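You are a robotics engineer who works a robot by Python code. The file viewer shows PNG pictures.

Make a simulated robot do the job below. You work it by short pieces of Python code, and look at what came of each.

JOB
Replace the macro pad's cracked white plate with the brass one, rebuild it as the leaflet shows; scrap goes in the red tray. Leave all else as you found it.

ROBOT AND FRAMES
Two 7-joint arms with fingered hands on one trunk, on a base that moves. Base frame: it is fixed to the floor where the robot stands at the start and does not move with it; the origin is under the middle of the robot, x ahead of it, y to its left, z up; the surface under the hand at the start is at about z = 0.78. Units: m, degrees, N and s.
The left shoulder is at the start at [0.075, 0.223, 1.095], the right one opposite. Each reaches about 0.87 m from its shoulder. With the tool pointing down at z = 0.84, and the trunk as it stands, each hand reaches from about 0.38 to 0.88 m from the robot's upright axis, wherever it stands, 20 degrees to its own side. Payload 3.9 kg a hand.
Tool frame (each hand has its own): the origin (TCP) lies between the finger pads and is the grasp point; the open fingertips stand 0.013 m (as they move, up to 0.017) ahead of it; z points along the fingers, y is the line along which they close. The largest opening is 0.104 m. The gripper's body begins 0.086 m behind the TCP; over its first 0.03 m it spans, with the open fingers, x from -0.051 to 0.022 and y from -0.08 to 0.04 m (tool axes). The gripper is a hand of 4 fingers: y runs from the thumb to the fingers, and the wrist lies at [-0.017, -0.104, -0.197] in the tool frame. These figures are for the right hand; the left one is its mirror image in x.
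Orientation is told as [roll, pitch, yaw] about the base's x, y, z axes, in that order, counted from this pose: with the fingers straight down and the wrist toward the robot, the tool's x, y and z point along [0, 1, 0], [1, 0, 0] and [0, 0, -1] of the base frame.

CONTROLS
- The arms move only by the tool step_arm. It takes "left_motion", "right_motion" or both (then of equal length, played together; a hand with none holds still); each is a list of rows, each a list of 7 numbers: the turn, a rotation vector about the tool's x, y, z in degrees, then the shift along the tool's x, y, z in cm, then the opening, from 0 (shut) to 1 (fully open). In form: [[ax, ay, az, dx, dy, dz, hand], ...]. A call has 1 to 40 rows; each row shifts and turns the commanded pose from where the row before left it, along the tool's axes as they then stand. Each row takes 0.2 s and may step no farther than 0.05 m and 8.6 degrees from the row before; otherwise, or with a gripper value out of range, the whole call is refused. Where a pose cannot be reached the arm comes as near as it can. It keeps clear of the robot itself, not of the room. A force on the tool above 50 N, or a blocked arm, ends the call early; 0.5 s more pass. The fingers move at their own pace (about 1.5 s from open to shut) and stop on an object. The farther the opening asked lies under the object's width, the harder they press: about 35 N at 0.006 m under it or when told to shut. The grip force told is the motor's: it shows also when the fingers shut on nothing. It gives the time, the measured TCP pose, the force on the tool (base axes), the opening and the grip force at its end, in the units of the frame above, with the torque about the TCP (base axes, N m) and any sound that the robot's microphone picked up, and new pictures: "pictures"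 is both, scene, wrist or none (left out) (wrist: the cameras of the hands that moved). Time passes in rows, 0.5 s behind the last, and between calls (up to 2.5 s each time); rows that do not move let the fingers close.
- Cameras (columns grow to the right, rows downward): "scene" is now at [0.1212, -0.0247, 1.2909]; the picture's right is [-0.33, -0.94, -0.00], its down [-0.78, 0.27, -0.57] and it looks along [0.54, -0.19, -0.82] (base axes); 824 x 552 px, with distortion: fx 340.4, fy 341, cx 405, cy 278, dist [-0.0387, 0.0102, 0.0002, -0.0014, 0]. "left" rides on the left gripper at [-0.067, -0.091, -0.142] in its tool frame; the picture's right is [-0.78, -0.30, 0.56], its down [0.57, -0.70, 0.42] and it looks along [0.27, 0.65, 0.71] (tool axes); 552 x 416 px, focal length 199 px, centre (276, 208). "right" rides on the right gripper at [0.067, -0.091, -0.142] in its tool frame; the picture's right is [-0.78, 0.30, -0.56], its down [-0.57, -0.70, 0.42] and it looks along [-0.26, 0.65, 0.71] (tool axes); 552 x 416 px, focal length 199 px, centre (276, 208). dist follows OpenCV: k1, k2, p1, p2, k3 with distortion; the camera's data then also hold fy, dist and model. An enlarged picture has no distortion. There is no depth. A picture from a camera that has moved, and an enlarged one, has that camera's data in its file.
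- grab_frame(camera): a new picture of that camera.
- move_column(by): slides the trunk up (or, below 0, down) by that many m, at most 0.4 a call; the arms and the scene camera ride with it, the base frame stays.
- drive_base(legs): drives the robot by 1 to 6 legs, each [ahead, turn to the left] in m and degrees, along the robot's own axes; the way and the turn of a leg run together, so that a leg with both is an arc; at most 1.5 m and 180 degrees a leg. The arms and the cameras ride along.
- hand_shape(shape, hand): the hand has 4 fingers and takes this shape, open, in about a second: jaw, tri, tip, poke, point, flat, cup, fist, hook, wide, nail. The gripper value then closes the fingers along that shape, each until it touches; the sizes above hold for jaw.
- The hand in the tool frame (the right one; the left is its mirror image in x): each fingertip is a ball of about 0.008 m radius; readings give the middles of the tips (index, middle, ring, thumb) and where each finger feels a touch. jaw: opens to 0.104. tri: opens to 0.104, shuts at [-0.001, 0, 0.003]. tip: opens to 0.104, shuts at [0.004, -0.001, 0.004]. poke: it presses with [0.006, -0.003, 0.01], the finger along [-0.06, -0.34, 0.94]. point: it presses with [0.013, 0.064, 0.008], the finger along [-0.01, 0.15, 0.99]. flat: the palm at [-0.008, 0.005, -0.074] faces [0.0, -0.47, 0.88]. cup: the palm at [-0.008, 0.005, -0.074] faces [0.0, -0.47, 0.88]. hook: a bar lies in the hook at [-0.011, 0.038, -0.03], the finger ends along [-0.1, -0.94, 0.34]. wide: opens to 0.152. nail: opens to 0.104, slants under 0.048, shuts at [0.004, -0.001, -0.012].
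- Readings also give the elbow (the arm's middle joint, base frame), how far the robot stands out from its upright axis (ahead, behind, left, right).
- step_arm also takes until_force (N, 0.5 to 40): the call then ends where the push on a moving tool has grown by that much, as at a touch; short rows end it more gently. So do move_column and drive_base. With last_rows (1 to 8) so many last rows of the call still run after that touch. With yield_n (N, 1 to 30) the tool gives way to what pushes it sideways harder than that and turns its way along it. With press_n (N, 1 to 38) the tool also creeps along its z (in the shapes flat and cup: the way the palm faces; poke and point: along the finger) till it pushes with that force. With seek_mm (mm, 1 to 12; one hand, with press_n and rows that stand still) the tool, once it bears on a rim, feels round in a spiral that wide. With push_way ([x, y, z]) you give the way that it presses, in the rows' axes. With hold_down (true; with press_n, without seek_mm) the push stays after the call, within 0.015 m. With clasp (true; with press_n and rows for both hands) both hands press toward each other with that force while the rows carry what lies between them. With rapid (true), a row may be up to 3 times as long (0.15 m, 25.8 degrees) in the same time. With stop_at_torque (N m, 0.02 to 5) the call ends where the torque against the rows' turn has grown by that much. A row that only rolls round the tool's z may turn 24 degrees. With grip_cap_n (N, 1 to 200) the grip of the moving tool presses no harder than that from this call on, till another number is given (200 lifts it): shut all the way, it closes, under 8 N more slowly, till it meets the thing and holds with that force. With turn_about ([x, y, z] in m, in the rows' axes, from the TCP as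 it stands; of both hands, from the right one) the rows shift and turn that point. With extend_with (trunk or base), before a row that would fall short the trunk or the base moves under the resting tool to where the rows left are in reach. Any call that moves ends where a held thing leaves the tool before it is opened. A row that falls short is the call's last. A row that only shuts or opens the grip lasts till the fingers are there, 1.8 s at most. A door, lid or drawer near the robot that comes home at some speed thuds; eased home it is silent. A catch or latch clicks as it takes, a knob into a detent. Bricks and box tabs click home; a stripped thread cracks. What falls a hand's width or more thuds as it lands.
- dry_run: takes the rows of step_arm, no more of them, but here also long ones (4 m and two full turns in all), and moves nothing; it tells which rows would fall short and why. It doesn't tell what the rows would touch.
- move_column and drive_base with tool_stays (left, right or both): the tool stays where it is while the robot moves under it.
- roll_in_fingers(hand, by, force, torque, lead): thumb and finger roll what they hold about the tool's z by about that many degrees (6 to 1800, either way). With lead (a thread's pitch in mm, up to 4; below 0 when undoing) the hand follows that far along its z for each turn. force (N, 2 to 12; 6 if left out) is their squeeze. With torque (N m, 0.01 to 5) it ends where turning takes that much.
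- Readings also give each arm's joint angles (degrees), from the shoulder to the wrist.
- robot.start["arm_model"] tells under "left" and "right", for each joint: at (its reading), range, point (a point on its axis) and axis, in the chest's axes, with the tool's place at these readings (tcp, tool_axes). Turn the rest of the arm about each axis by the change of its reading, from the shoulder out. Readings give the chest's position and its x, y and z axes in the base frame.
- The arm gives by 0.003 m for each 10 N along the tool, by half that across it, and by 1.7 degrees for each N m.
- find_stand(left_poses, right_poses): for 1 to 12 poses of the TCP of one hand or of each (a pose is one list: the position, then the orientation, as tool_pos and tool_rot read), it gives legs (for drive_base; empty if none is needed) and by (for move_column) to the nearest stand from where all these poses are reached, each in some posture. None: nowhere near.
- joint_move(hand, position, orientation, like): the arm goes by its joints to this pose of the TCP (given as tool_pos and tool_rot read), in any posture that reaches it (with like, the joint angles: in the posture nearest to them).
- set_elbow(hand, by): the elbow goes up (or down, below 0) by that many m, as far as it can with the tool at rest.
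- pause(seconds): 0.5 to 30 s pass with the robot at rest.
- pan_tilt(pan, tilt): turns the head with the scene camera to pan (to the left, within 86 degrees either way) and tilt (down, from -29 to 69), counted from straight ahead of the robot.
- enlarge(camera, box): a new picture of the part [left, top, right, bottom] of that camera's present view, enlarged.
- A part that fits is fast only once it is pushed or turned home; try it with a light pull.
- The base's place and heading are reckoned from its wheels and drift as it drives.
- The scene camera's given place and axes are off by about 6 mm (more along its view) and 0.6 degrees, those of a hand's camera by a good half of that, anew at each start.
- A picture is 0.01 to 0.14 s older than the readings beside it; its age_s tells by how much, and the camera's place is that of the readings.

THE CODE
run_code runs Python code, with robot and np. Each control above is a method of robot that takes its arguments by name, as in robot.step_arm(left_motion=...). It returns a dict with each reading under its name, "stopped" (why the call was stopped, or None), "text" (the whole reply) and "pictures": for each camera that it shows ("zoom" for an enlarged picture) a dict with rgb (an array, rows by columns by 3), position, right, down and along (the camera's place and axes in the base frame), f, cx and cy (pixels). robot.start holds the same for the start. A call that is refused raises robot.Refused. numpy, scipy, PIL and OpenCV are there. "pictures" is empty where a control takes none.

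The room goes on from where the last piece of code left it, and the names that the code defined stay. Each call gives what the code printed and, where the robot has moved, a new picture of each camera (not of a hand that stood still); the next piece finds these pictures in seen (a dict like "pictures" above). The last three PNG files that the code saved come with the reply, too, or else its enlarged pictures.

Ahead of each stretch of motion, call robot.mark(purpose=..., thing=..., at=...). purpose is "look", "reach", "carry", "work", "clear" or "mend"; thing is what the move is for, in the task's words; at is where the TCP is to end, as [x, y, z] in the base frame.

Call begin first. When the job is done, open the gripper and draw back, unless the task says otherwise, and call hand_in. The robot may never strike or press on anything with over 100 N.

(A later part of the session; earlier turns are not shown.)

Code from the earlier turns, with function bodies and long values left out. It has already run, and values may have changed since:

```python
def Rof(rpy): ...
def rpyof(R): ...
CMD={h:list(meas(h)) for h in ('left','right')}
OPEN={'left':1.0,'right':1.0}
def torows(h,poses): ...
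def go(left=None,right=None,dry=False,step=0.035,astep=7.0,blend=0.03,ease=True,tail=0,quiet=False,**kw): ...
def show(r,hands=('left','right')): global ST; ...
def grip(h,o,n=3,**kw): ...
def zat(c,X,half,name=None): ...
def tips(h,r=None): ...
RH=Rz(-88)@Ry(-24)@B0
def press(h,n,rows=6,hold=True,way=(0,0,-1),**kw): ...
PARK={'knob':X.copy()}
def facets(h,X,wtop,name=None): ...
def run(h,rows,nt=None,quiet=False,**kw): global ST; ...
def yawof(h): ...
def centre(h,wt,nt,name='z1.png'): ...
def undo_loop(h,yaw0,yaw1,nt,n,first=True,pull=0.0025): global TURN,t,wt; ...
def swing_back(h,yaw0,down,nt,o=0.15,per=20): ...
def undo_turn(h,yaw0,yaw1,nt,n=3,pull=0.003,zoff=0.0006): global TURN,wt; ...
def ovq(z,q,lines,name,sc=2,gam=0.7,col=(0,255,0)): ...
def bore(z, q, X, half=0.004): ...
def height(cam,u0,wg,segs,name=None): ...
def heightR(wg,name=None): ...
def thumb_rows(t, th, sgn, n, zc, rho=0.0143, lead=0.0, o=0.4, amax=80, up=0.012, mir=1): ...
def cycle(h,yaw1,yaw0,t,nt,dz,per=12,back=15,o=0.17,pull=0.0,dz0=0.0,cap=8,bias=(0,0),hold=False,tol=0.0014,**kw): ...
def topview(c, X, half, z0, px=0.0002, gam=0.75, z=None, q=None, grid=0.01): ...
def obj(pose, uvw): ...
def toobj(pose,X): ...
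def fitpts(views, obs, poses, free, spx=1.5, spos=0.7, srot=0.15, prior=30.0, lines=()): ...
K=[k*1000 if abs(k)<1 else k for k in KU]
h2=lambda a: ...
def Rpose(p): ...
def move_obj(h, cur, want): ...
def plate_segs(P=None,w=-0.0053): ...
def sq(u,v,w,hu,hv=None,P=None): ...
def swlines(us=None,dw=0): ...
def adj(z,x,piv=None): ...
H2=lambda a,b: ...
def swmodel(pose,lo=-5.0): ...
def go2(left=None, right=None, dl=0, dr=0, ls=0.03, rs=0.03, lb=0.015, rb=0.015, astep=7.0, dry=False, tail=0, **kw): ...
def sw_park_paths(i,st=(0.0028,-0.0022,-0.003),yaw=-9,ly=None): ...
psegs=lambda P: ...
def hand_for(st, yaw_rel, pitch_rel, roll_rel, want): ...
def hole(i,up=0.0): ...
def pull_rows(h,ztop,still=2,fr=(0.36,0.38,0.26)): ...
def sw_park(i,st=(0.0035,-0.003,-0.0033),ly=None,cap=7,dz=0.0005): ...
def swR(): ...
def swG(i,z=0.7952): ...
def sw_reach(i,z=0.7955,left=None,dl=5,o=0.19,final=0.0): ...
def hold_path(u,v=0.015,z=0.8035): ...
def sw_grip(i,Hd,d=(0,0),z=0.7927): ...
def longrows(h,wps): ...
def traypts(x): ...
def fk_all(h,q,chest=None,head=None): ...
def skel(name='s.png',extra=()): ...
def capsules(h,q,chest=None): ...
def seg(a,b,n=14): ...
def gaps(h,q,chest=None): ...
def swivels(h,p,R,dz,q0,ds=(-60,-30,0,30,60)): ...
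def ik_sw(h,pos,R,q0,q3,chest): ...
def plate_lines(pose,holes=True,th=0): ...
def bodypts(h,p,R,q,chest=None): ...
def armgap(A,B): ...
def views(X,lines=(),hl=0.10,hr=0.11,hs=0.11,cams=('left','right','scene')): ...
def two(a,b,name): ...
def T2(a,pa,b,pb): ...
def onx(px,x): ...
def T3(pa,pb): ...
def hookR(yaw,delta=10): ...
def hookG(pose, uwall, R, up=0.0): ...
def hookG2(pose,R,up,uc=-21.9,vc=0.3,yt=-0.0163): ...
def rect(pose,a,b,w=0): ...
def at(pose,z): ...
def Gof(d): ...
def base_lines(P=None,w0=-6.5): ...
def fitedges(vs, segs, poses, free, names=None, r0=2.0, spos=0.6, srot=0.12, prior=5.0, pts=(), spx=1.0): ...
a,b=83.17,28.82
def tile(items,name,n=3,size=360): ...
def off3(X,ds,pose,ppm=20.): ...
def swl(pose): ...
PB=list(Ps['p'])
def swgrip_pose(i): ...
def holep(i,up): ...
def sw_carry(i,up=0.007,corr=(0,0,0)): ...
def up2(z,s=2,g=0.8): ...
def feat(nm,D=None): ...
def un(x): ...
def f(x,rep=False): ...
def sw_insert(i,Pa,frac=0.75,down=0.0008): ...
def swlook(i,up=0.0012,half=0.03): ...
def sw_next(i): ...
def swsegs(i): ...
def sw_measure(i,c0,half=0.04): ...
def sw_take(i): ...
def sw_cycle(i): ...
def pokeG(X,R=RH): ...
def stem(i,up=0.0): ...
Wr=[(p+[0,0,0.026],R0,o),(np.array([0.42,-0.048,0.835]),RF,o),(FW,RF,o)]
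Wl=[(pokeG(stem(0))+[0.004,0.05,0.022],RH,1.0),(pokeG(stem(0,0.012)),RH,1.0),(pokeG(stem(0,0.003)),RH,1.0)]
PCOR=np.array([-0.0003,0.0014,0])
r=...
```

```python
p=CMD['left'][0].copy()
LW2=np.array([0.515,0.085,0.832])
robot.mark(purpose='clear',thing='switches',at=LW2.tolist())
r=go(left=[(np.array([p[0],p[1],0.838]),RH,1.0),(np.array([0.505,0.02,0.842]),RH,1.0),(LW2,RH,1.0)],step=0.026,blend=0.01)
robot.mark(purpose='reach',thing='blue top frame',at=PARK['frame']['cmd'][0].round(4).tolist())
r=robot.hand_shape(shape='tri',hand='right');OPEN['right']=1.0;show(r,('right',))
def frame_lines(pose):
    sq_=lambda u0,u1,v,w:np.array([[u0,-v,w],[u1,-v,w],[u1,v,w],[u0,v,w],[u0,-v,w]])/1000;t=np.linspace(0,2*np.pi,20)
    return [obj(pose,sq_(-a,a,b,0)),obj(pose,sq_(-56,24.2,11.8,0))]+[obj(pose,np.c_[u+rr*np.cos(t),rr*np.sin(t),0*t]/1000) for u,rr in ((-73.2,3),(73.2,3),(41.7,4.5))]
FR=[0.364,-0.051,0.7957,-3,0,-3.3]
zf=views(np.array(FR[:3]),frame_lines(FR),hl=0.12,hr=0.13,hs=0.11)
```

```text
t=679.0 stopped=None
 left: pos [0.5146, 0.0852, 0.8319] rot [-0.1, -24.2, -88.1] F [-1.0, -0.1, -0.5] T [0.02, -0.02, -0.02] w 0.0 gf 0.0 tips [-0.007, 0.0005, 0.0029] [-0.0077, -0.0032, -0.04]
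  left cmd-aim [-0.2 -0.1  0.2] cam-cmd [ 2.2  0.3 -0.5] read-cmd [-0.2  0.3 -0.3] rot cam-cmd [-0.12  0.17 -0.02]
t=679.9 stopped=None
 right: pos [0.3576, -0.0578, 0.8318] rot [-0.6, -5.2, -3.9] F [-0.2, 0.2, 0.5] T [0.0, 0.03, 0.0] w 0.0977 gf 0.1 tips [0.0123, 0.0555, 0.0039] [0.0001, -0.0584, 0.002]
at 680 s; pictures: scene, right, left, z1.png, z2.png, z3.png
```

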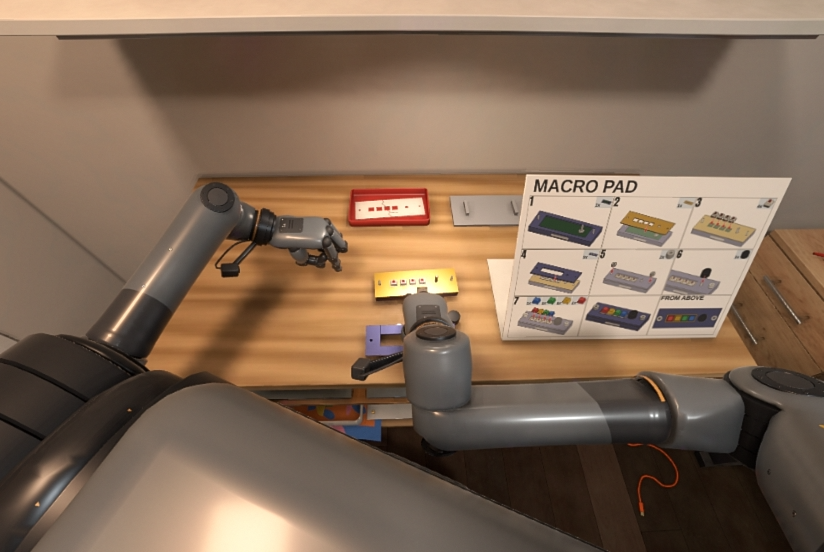

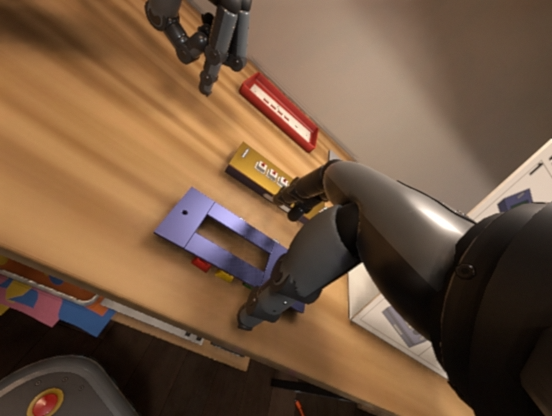

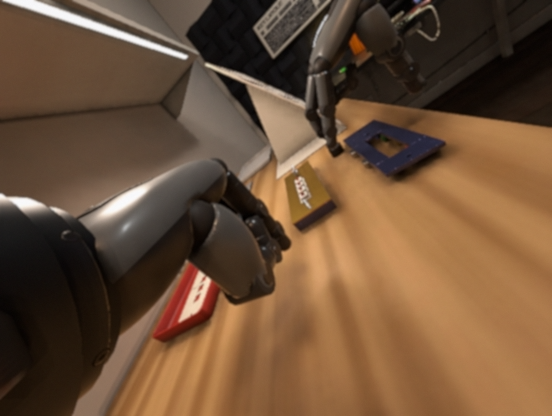

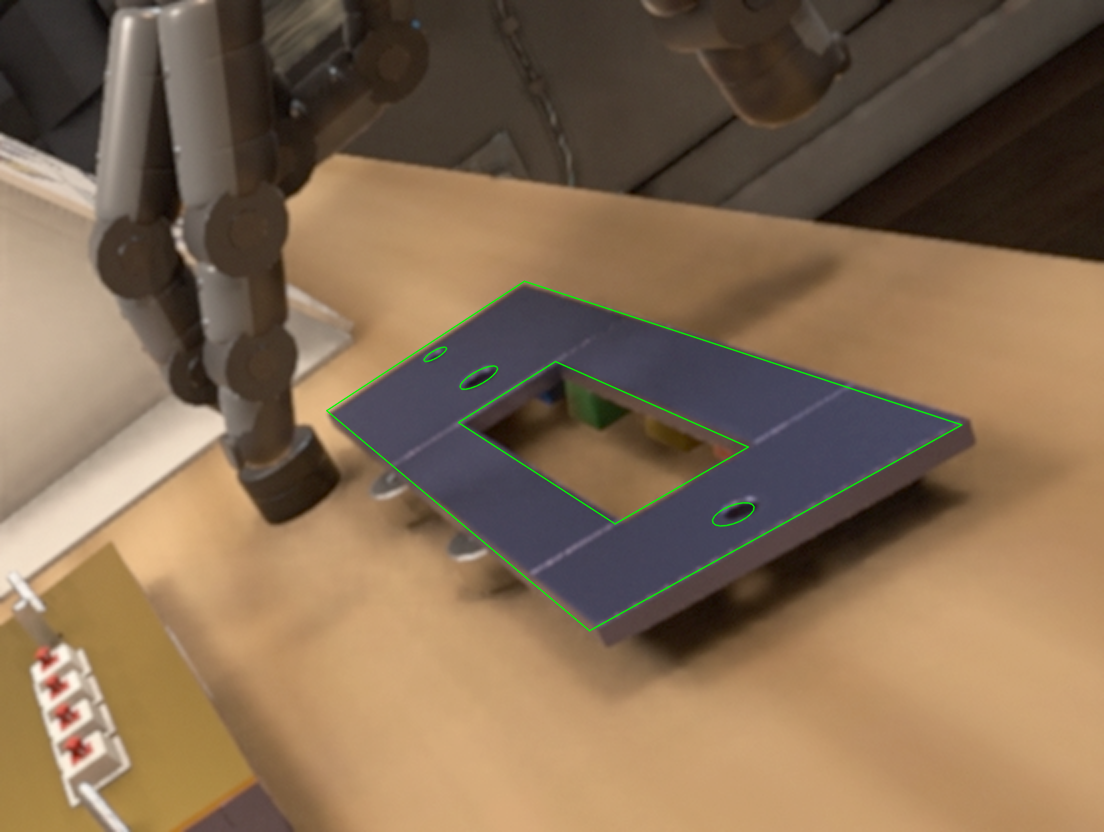

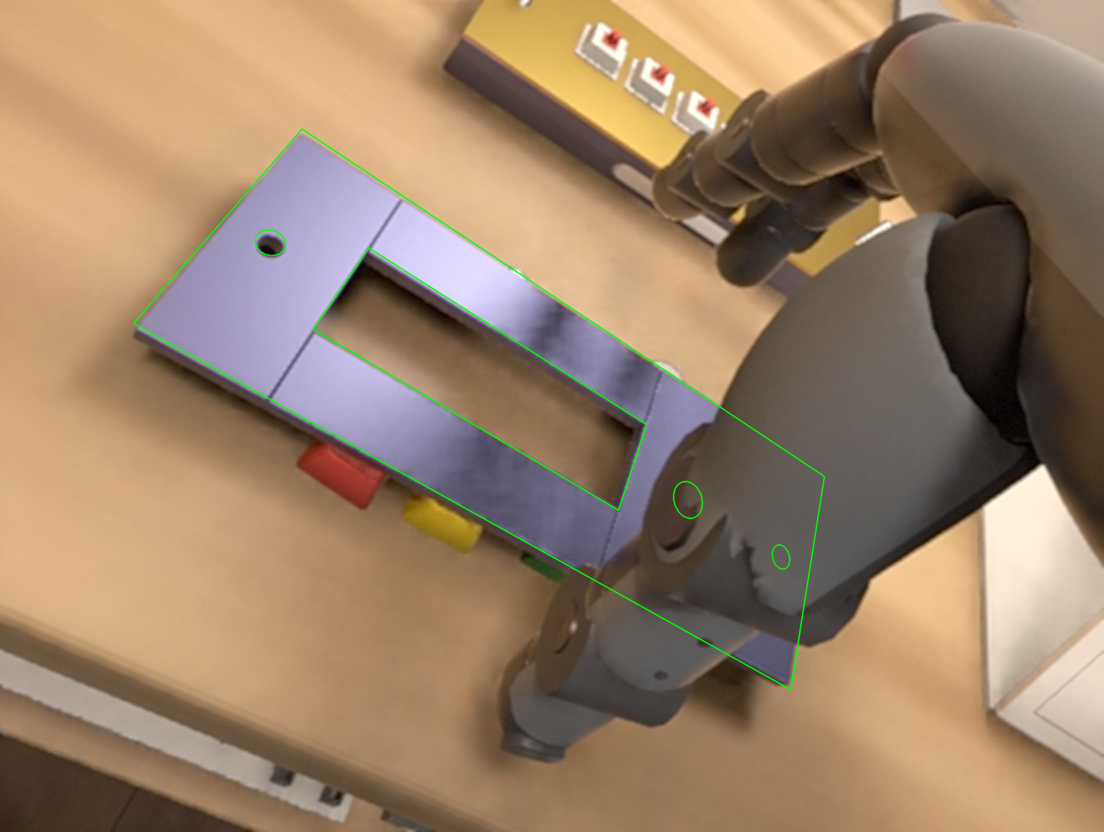

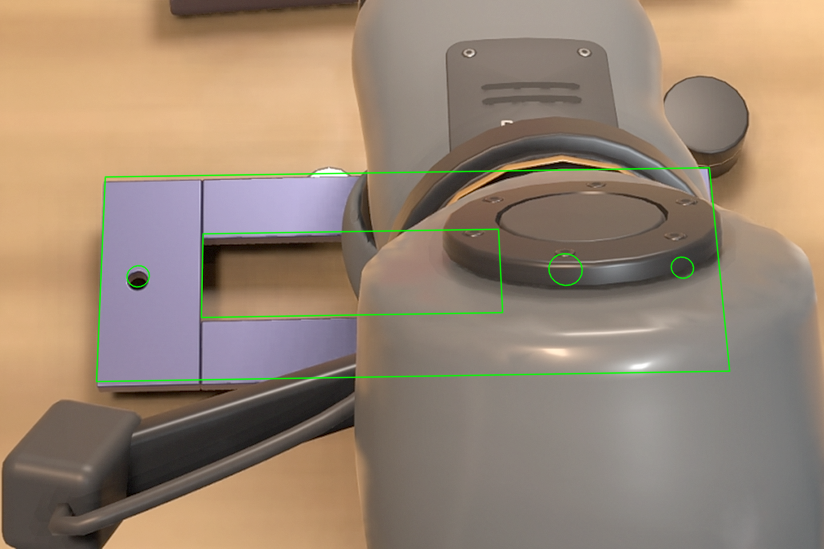

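```python
fs=[((0,),'f',(-a,-b,0),(a,-b,0)),((0,),'f',(a,-b,0),(a,b,0)),((1,),'f',(-a,b,0),(10,b,0)),((1,2),'f',(-a,-b,0),(-a,b,0)),((2,),'f',(-a,b,0),(-30,b,0)),((1,2),'f',(-56,-11.8,0),(-20,-11.8,0)),((0,),'f',(-56,-11.8,0),(-56,11.8,0)),((0,),'f',(-a,-b,-5.3),(-a,b,-5.3)),((1,),'f',(-56,11.8,0),(20,11.8,0))]
Ps,qs=fitedges(zf,fs,{'f':FR},{'f':[0,1,2,3,4,5]});FR=list(Ps['f'])
zp_=[zat('left',np.array(PB[:3]),0.09),zat('right',np.array(PB[:3]),0.11),zat('scene',np.array(PB[:3]),0.10)]
ps=[((0,2),'p',(-a,b,0),(a,b,0)),((1,),'p',(-a,b,0),(-10,b,0)),((1,2),'p',(-a,-b,0),(-a,b,0)),((0,2),'p',(a,-b,0),(a,b,0)),((0,),'p',(-a,-b,0),(a,-b,0)),((1,2),'p',(-a,-b,-1.6),(-30,-b,-1.6))]
Ps,qs=fitedges(zp_,ps,{'p':PB},{'p':[0,1,3]});PB=list(Ps['p'])
G,RF=PARK['frame']['cmd'];print(toobj(FR,G),toobj(FR,PARK['frame']['tips']).round(1))
```

```text
left [ 0.19  0.15 -0.02  0.    0.02  0.03] 0(138):0.01 1(48):0.01 6(16):-0.24 7(41):0.19
  right [-0.32  0.23 -0.13 -0.02  0.    0.03] 2(68):-0.04 3(48):0.01 5(30):-0.05 8(62):0.08
  scene [ 0.13 -0.38  0.16  0.02 -0.02 -0.05] 3(44):-0.02 4(29):0.08 5(19):-0.19
f [363.74 -51.27 795.07  -2.31   0.2   -2.85] sd [0.41, 0.4, 0.52, 0.14, 0.13, 0.29]
  left [ 0.43 -0.29 -0.69 -0.04  0.04 -0.07] 0(138):-0.23 3(40):-0.03 4(77):0.35
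  right [-0.6   0.38  0.13 -0.01 -0.14  0.03] 1(60):0.32 2(33):0.01 5(41):-0.49
  scene [ 0.18 -0.1  -0.09 -0.03 -0.07  0.04] 0(138):0.15 2(48):-0.07 3(48):0.07 5(44):-0.11
p [485.98 -70.57 798.85   0.3    0.     0.  ] sd [0.41, 0.41, 0.12]
[[ 2.779  -0.023   0.8083]] [[ -6.8  32.4  -2.3]
 [ 14.4  34.3  -1.7]
 [ 31.1  -8.1  65.3]
 [  1.7 -36.4  -3.6]]
at 680 s; pictures: 4494_zoom.png, 4496_zoom.png, 4498_zoom.png
```

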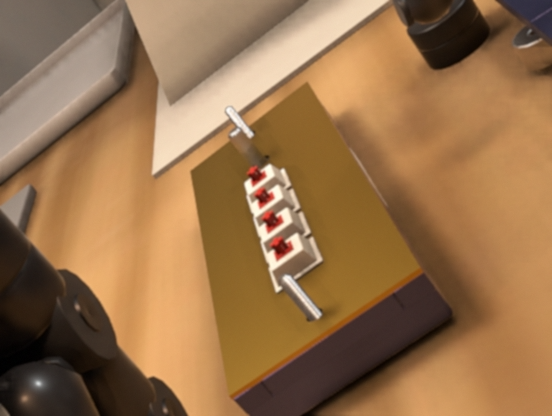

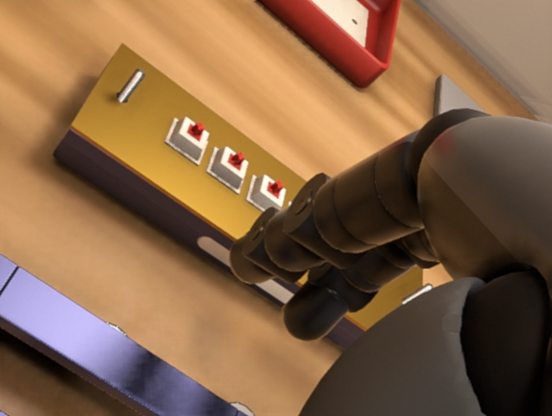

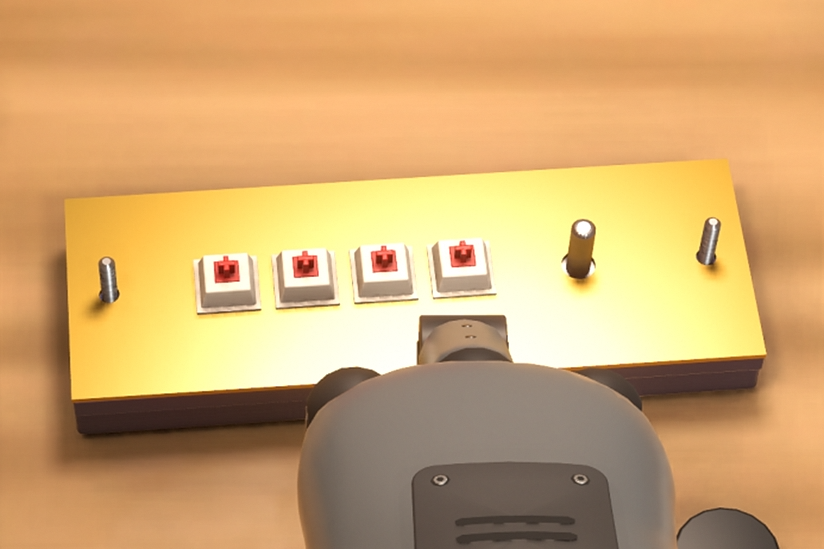

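```python
RF=Rof([-0.5,-4.3,-3.1]);G=obj(FR,[0.0032,0.0002,0.0006])[0];print(G)
r=go(right=[(G+[0,0,0.02],RF,0.66),(G+[0,0,0.006],RF,0.62),(G,RF,0.62)],step=0.009,blend=0.004,tail=1,until_force=5)
print(toobj(FR,tips('right')).round(1),r.get('right_touch'))
zf=views(np.array(FR[:3]),frame_lines(FR)[:1],hl=0.09,hr=0.09,cams=('left','right'))
```

```text
[ 0.3638 -0.0545  0.7957]
t=682.3 stopped=None
 right: pos [0.3634, -0.0562, 0.7962] rot [-0.7, -4.2, -3.0] F [-0.8, -0.7, 0.1] T [-0.01, 0.04, 0.04] w 0.0656 gf 0.0 tips [0.0099, 0.0393, 0.004] [0.0003, -0.0413, 0.0031]
  right cmd-aim [ 0.1 -0.7  0.3] cam-cmd [-1.  -1.4 -0.7] read-cmd [-0.4 -1.   0.3] rot cam-cmd [-0.25  0.18  0.08]
[[ -4.8  39.5  -2.4]
 [ 15.9  40.   -2. ]
 [ 33.2  -8.9  54.7]
 [  3.9 -41.2  -3.2]] None
at 682 s; pictures: scene, right, z1.png, z2.png
```

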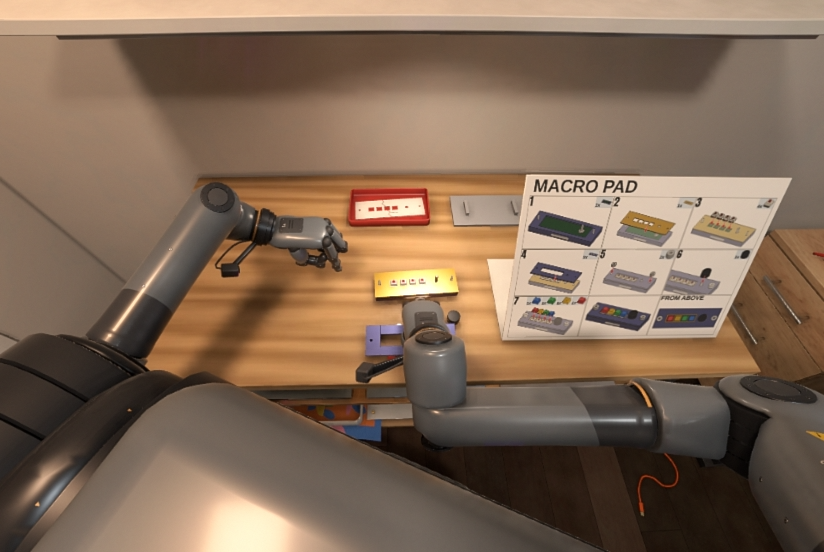

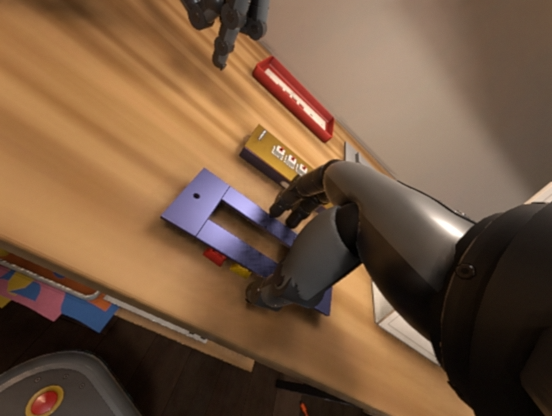

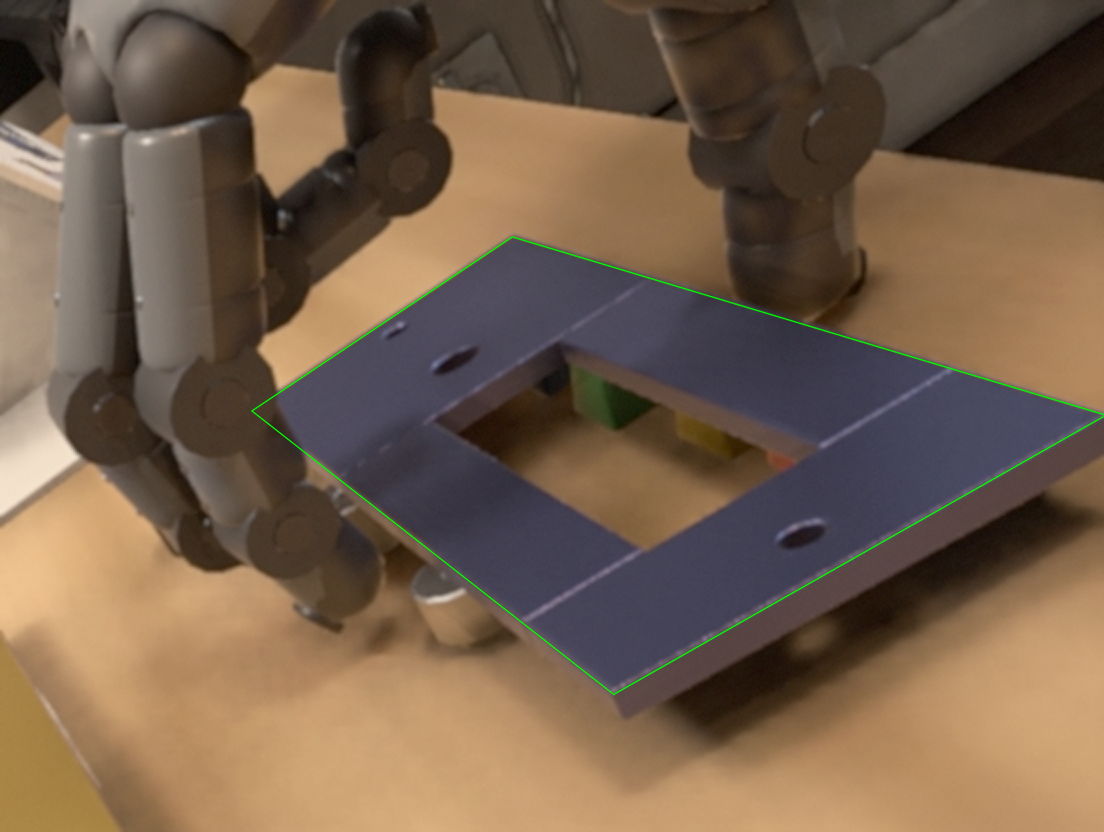

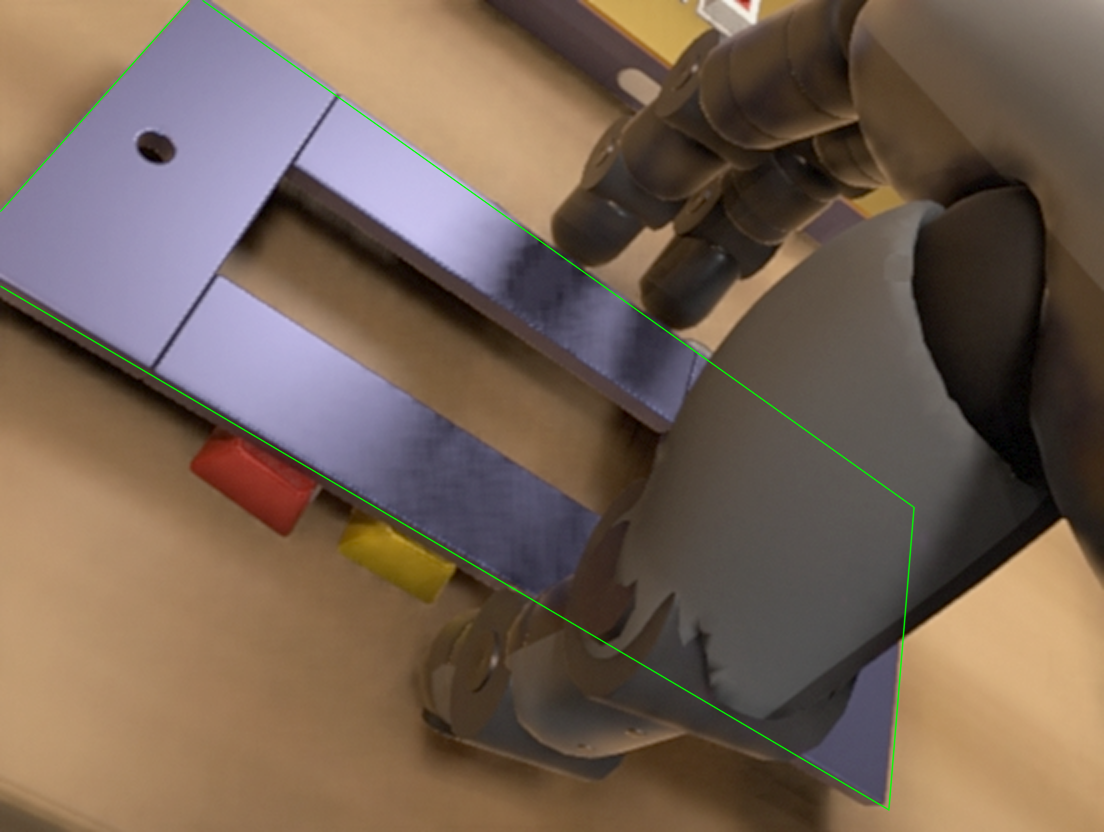

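```python
r=grip('right',0.0,2,grip_cap_n=8);print(r['right_fingertips'],r.get('right_touch'))
p,R=CMD['right']
want=[PB[0],PB[1],0.8235,PB[3]+0.3,0,0]
pT,RT=move_obj('right',FR,want);print(pT,rpyof(RT))
t=r.get('right_touch')
if t and t[3] is not None and (t[0] is not None or t[1] is not None):
    robot.mark(purpose='carry',thing='blue top frame onto the studs',at=(pT-[0,0,0.0195]).round(4).tolist())
    r=go(right=[(p+[0,0,0.008],R,0.0),(p+[0.004,-0.001,0.04],RT,0.0),(pT+[0,0,0.013],RT,0.0),(pT,RT,0.0)],step=0.018,blend=0.012)
    print(r['right_fingertips'],r.get('right_touch'))
    zs=views(np.array(want[:3])-[0,0,0.006],frame_lines(want),hl=0.10,hr=0.12,hs=0.11)
```

```text
t=683.6 stopped=None
 right: pos [0.3632, -0.0561, 0.7961] rot [-0.7, -4.2, -2.9] F [0.3, -0.5, 0.6] T [-0.01, 0.0, -0.01] w 0.0538 gf 8.2 tips [0.0088, 0.0352, 0.0043] [0.0002, -0.0347, 0.0033]
 extra {'left_mean force': [-0.29, -0.3, 0.06], 'right_mean force': [-0.02, 0.03, 0.17], 'right_touch': [[0.0096, 0.0305, 0.0043], [-0.0114, 0.0307, 0.0036], None, [0.0002, -0.0279, 0.0029]]}
[[0.0088, 0.0352, 0.0043], [-0.0099, 0.0349, 0.0035], [-0.0307, -0.0069, -0.0578], [0.0002, -0.0347, 0.0033]] [[0.0096, 0.0305, 0.0043], [-0.0114, 0.0307, 0.0036], None, [0.0002, -0.0279, 0.0029]]
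[ 0.4863 -0.0745  0.8244] [-0.7132 -1.3966 -0.131 ]
t=686.4 stopped=None
 right: pos [0.4838, -0.0745, 0.8256] rot [-0.6, -1.3, -0.3] F [-0.2, 0.6, -0.8] T [0.0, 0.03, -0.04] w 0.0533 gf 8.1 tips [0.0088, 0.0352, 0.0043] [0.0002, -0.0347, 0.0033]
 extra {'right_touch': [[0.0098, 0.0294, 0.005], [-0.011, 0.0292, 0.0033], None, [-0.0001, -0.0291, 0.0024]]}
  right cmd-aim [-0.4  0.4  0.1] cam-cmd [-0.7 -1.1 -0.3] read-cmd [-2.1 -0.4  1.1] rot cam-cmd [ 0.1   0.07 -0.08]
[[0.0088, 0.0352, 0.0043], [-0.0099, 0.0349, 0.0035], [-0.0296, -0.0037, -0.0639], [0.0002, -0.0347, 0.0033]] [[0.0098, 0.0294, 0.005], [-0.011, 0.0292, 0.0033], None, [-0.0001, -0.0291, 0.0024]]
at 686 s; pictures: scene, right, z1.png, z2.png, z3.png
```

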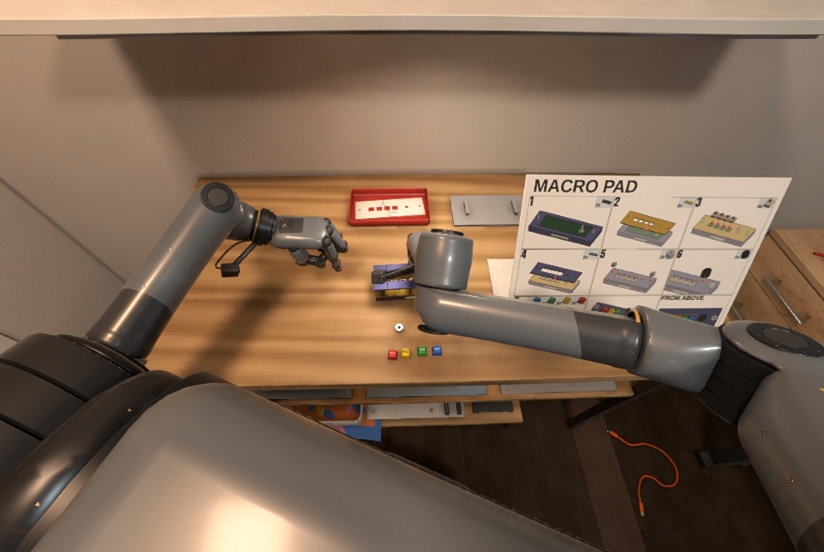

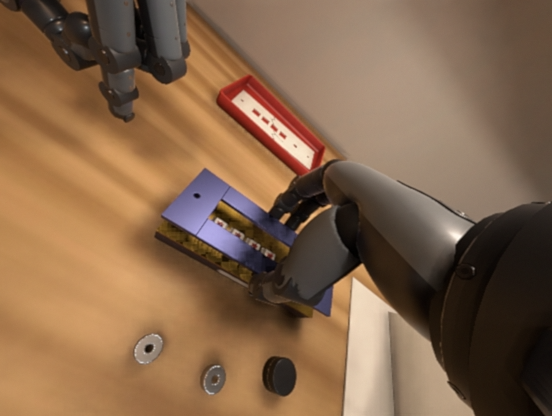

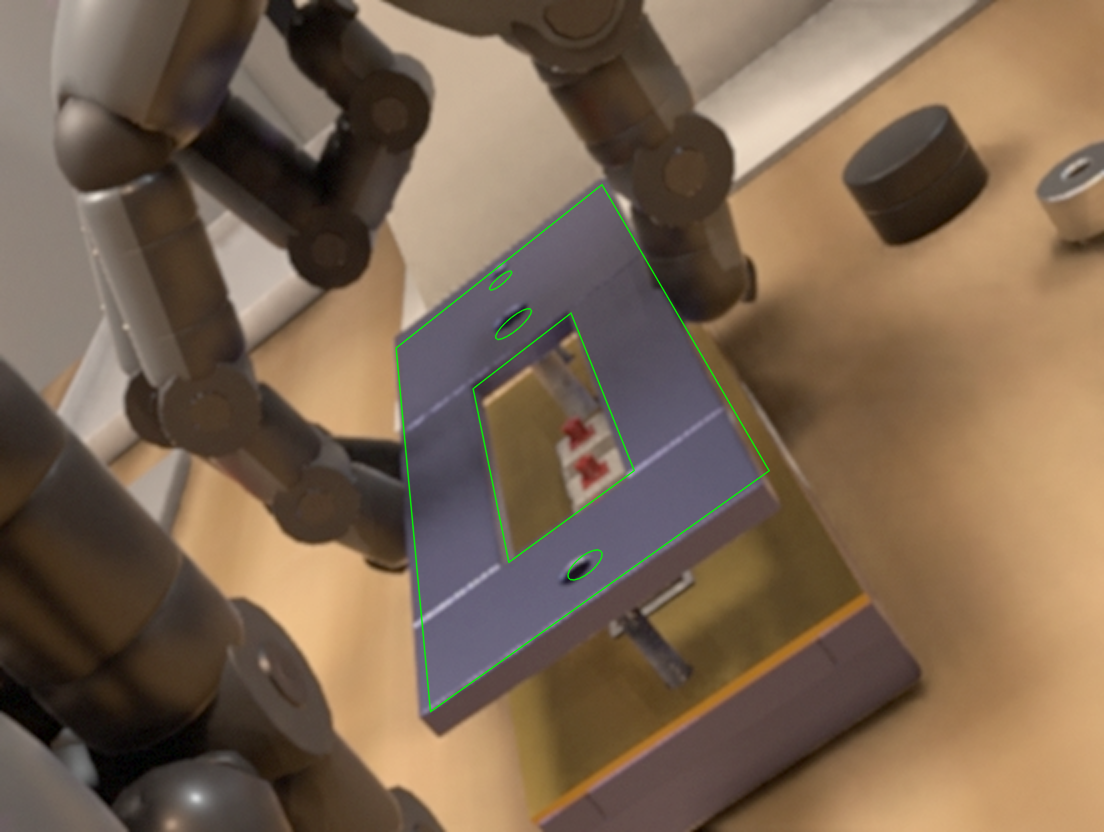

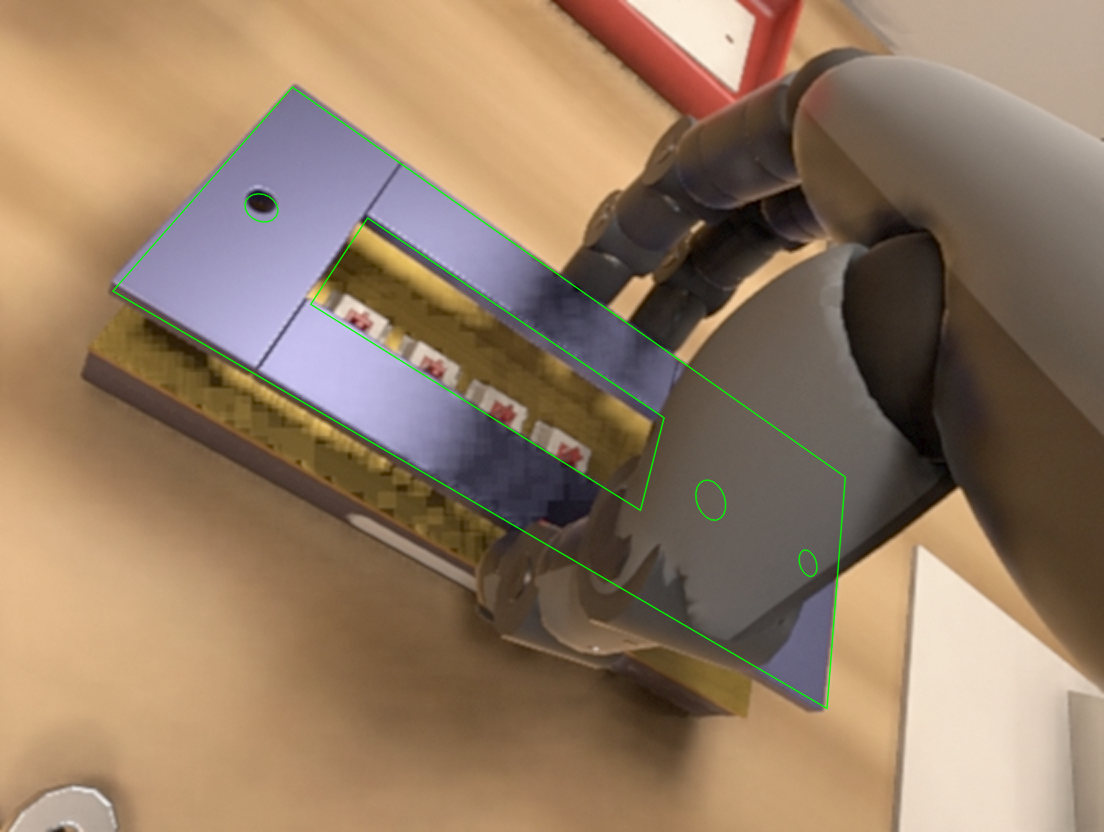

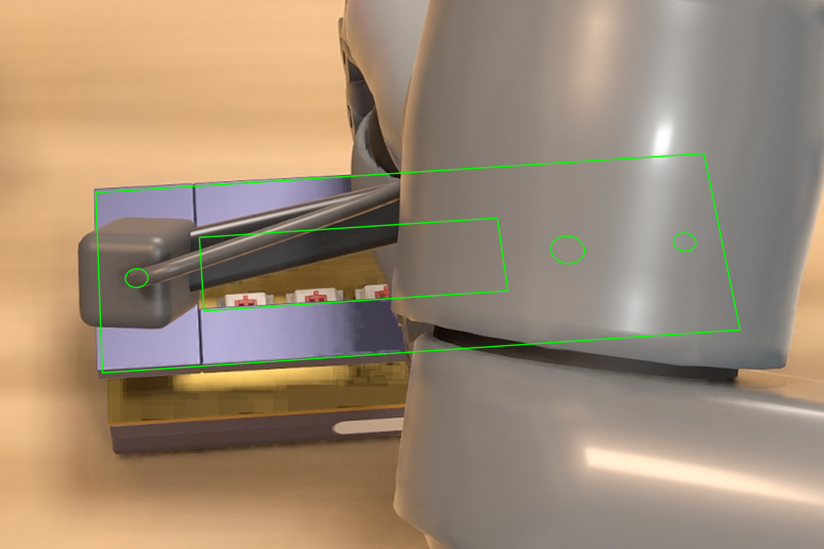

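```python
fs2=[((0,),'f',(-a,-b,0),(20,-b,0)),((0,),'f',(a,-b,0),(a,b,0)),((0,),'f',(20,b,0),(a,b,0)),((0,),'f',(-a,b,0),(-20,b,0)),((0,),'f',(-a,-b,-5.3),(-a,b,-5.3)),((0,),'f',(-56,-11.8,0),(-56,11.8,0)),
 ((1,),'f',(-a,b,0),(-15,b,0)),((1,),'f',(-a,-b,0),(-a,b,0)),((2,),'f',(-a,b,0),(-20,b,0)),((1,),'f',(-56,-11.8,0),(10,-11.8,0)),((1,),'f',(a,-b,0),(a,-2,0)),((2,),'f',(-a,16,0),(-a,b,0)),((2,),'f',(-a,-b,0),(-a,-17,0)),((1,2),'f',(-a,-b,-5.3),(-15,-b,-5.3)),((1,),'f',(68,-b,-5.3),(a,-b,-5.3)),
 ((0,),'p',(-a,-b,-1.6),(-a,b,-1.6)),((0,),'p',(-a,-b,0),(-10,-b,0)),((0,),'p',(-a,b,0),(-55,b,0)),((1,2),'p',(-a,-b,0),(-a,-17,0)),((1,2),'p',(-a,-b,-1.6),(-10,-b,-1.6)),((1,),'p',(a,-b,0),(a,-21,0)),((1,),'p',(55,-b,-1.6),(a,-b,-1.6))]
Ps,qs=fitedges(zs,fs2,{'p':PB,'f':want},{'p':[0,1,3],'f':[0,1,2,3,4,5]},{0:'z1.png',1:'z2.png',2:'z3.png'},r0=1.8)
for u in (-73.2,73.2,41.7): print(u,toobj(Ps['p'],obj(Ps['f'],[u/1000,0,-0.0053])[0]).round(2))
```

```text
left [ 0.11 -0.28 -0.9   0.07  0.1   0.08] 0(45):0.23 1(48):0.07 2(52):0.01 3(39):0.03 4(26):0.18 5(10):-0.28 15(48):-0.04 16(36):-0.02 17(22):-0.40
  right [-0.2   0.21  0.34  0.04 -0.04 -0.04] 6(56):0.00 7(48):0.01 9(39):0.16 10(22):-0.08 13(40):-0.33 14(12):-0.02 18(9):-0.00 19(43):0.11 20(10):0.06 21(17):-0.03
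  scene [ 0.09  0.05 -0.07 -0.02 -0.02 -0.04] 8(52):-0.02 11(10):-0.04 12(10):0.08 13(54):-0.11 18(9):-0.03 19(52):0.15
p [485.29 -70.45 798.85   0.31   0.     0.  ] sd [0.37, 0.38, 0.11]
f [486.13 -69.6  823.96  -0.24  -0.3   -0.31] sd [0.37, 0.38, 0.14, 0.1, 0.09, 0.2]
-73.2 [[-74.02   1.57  19.43]]
73.2 [[72.37  0.16 20.19]]
41.7 [[40.88  0.47 20.02]]
at 686 s; pictures: z1.png, z2.png, z3.png
```

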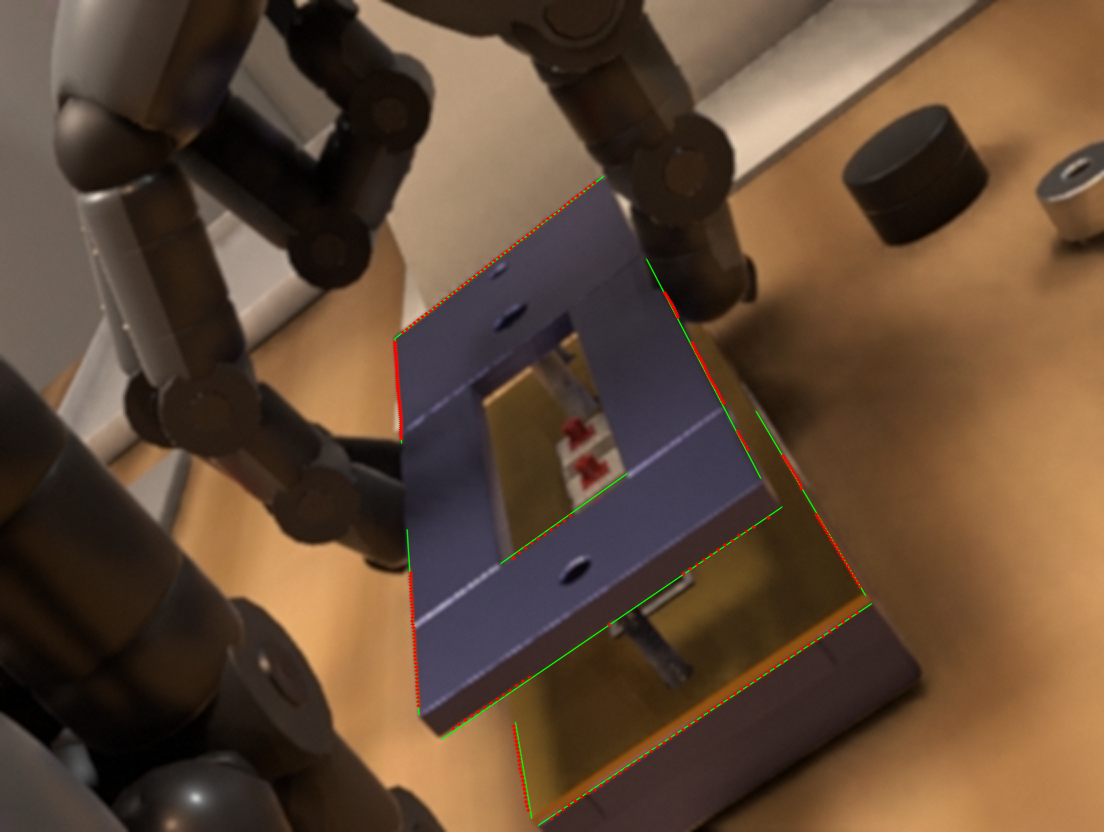

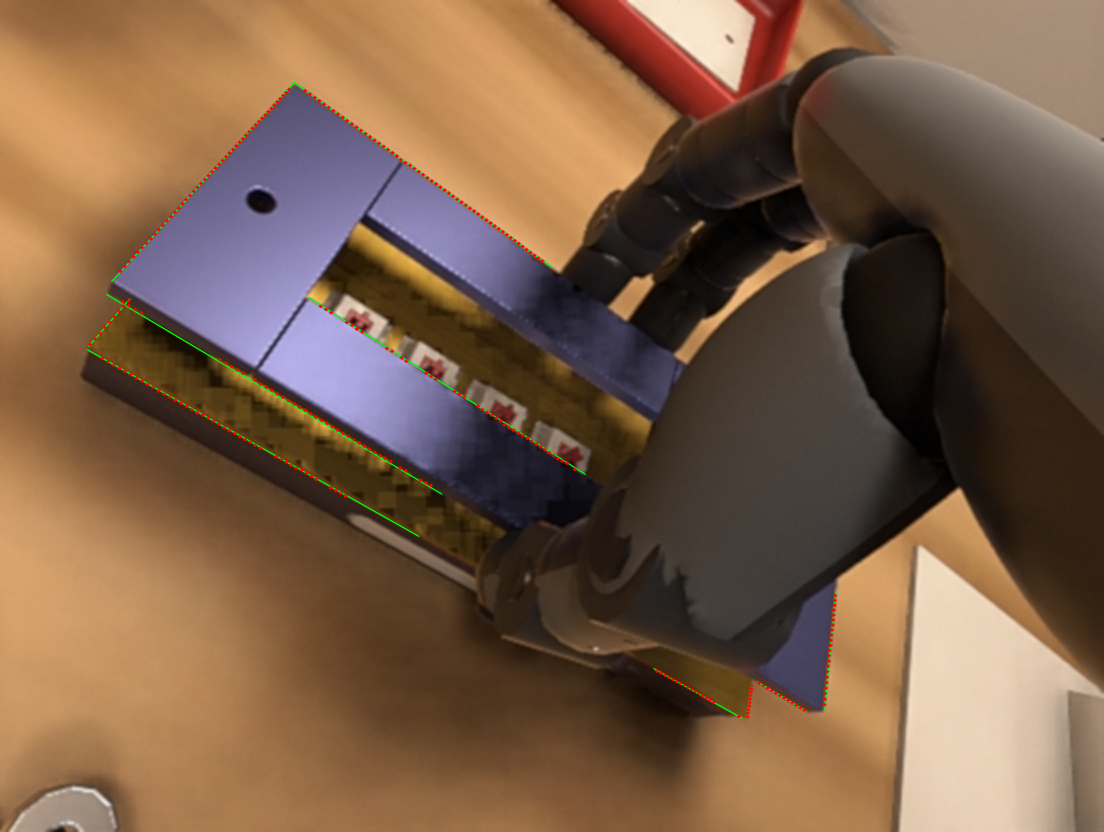

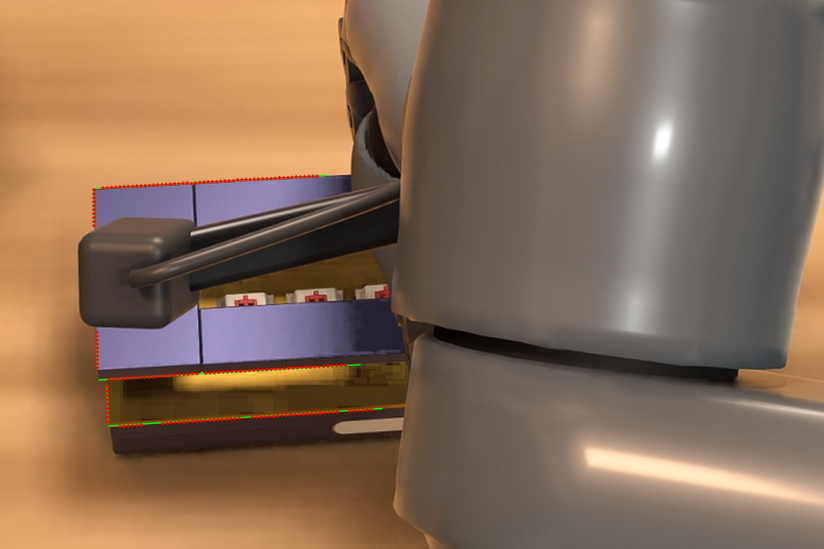

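```python
PB=list(Ps['p']);cur=list(Ps['f']);w=[PB[0],PB[1],cur[2]-0.001,PB[3]+0.05,0,0]
pT,RT=move_obj('right',cur,w);p,R=CMD['right'];d=w[2]-(PB[2]+0.0053)+0.001
P=[((p+pT)/2,RT,0.0),(pT,RT,0.0)]+[(pT-[0,0,d*f],RT,0.0) for f in (0.08,0.18,0.3,0.44,0.6,0.75,0.87,0.95,1.0)]
r=run('right',torows('right',P),until_force=2.5)
print(CMD['right'][0]-pT,d,r.get('right_touch'))
w2=[PB[0],PB[1],PB[2]+0.0053,PB[3],0,0]
zs=views(np.array(w2[:3]),frame_lines(w2),hl=0.10,hr=0.12,hs=0.11)
```

```text
t=688.9 stopped=None
 right: pos [0.4857, -0.0749, 0.8043] rot [-0.6, -0.9, 0.5] F [-0.6, 0.7, 1.2] T [-0.03, 0.04, 0.0] w 0.0526 gf 7.9 tips [0.0099, 0.0341, 0.003] [0.0002, -0.0347, 0.0033]
 extra {'right_touch': [[0.01, 0.0289, 0.0046], [-0.0109, 0.0292, 0.0042], None, [0.0, -0.0279, 0.0038]]}
[ 0.0005 -0.0001 -0.0202] 0.019806782427156944 [[0.01, 0.0289, 0.0046], [-0.0109, 0.0292, 0.0042], None, [0.0, -0.0279, 0.0038]]
at 689 s; pictures: scene, right, z1.png, z2.png, z3.png
```

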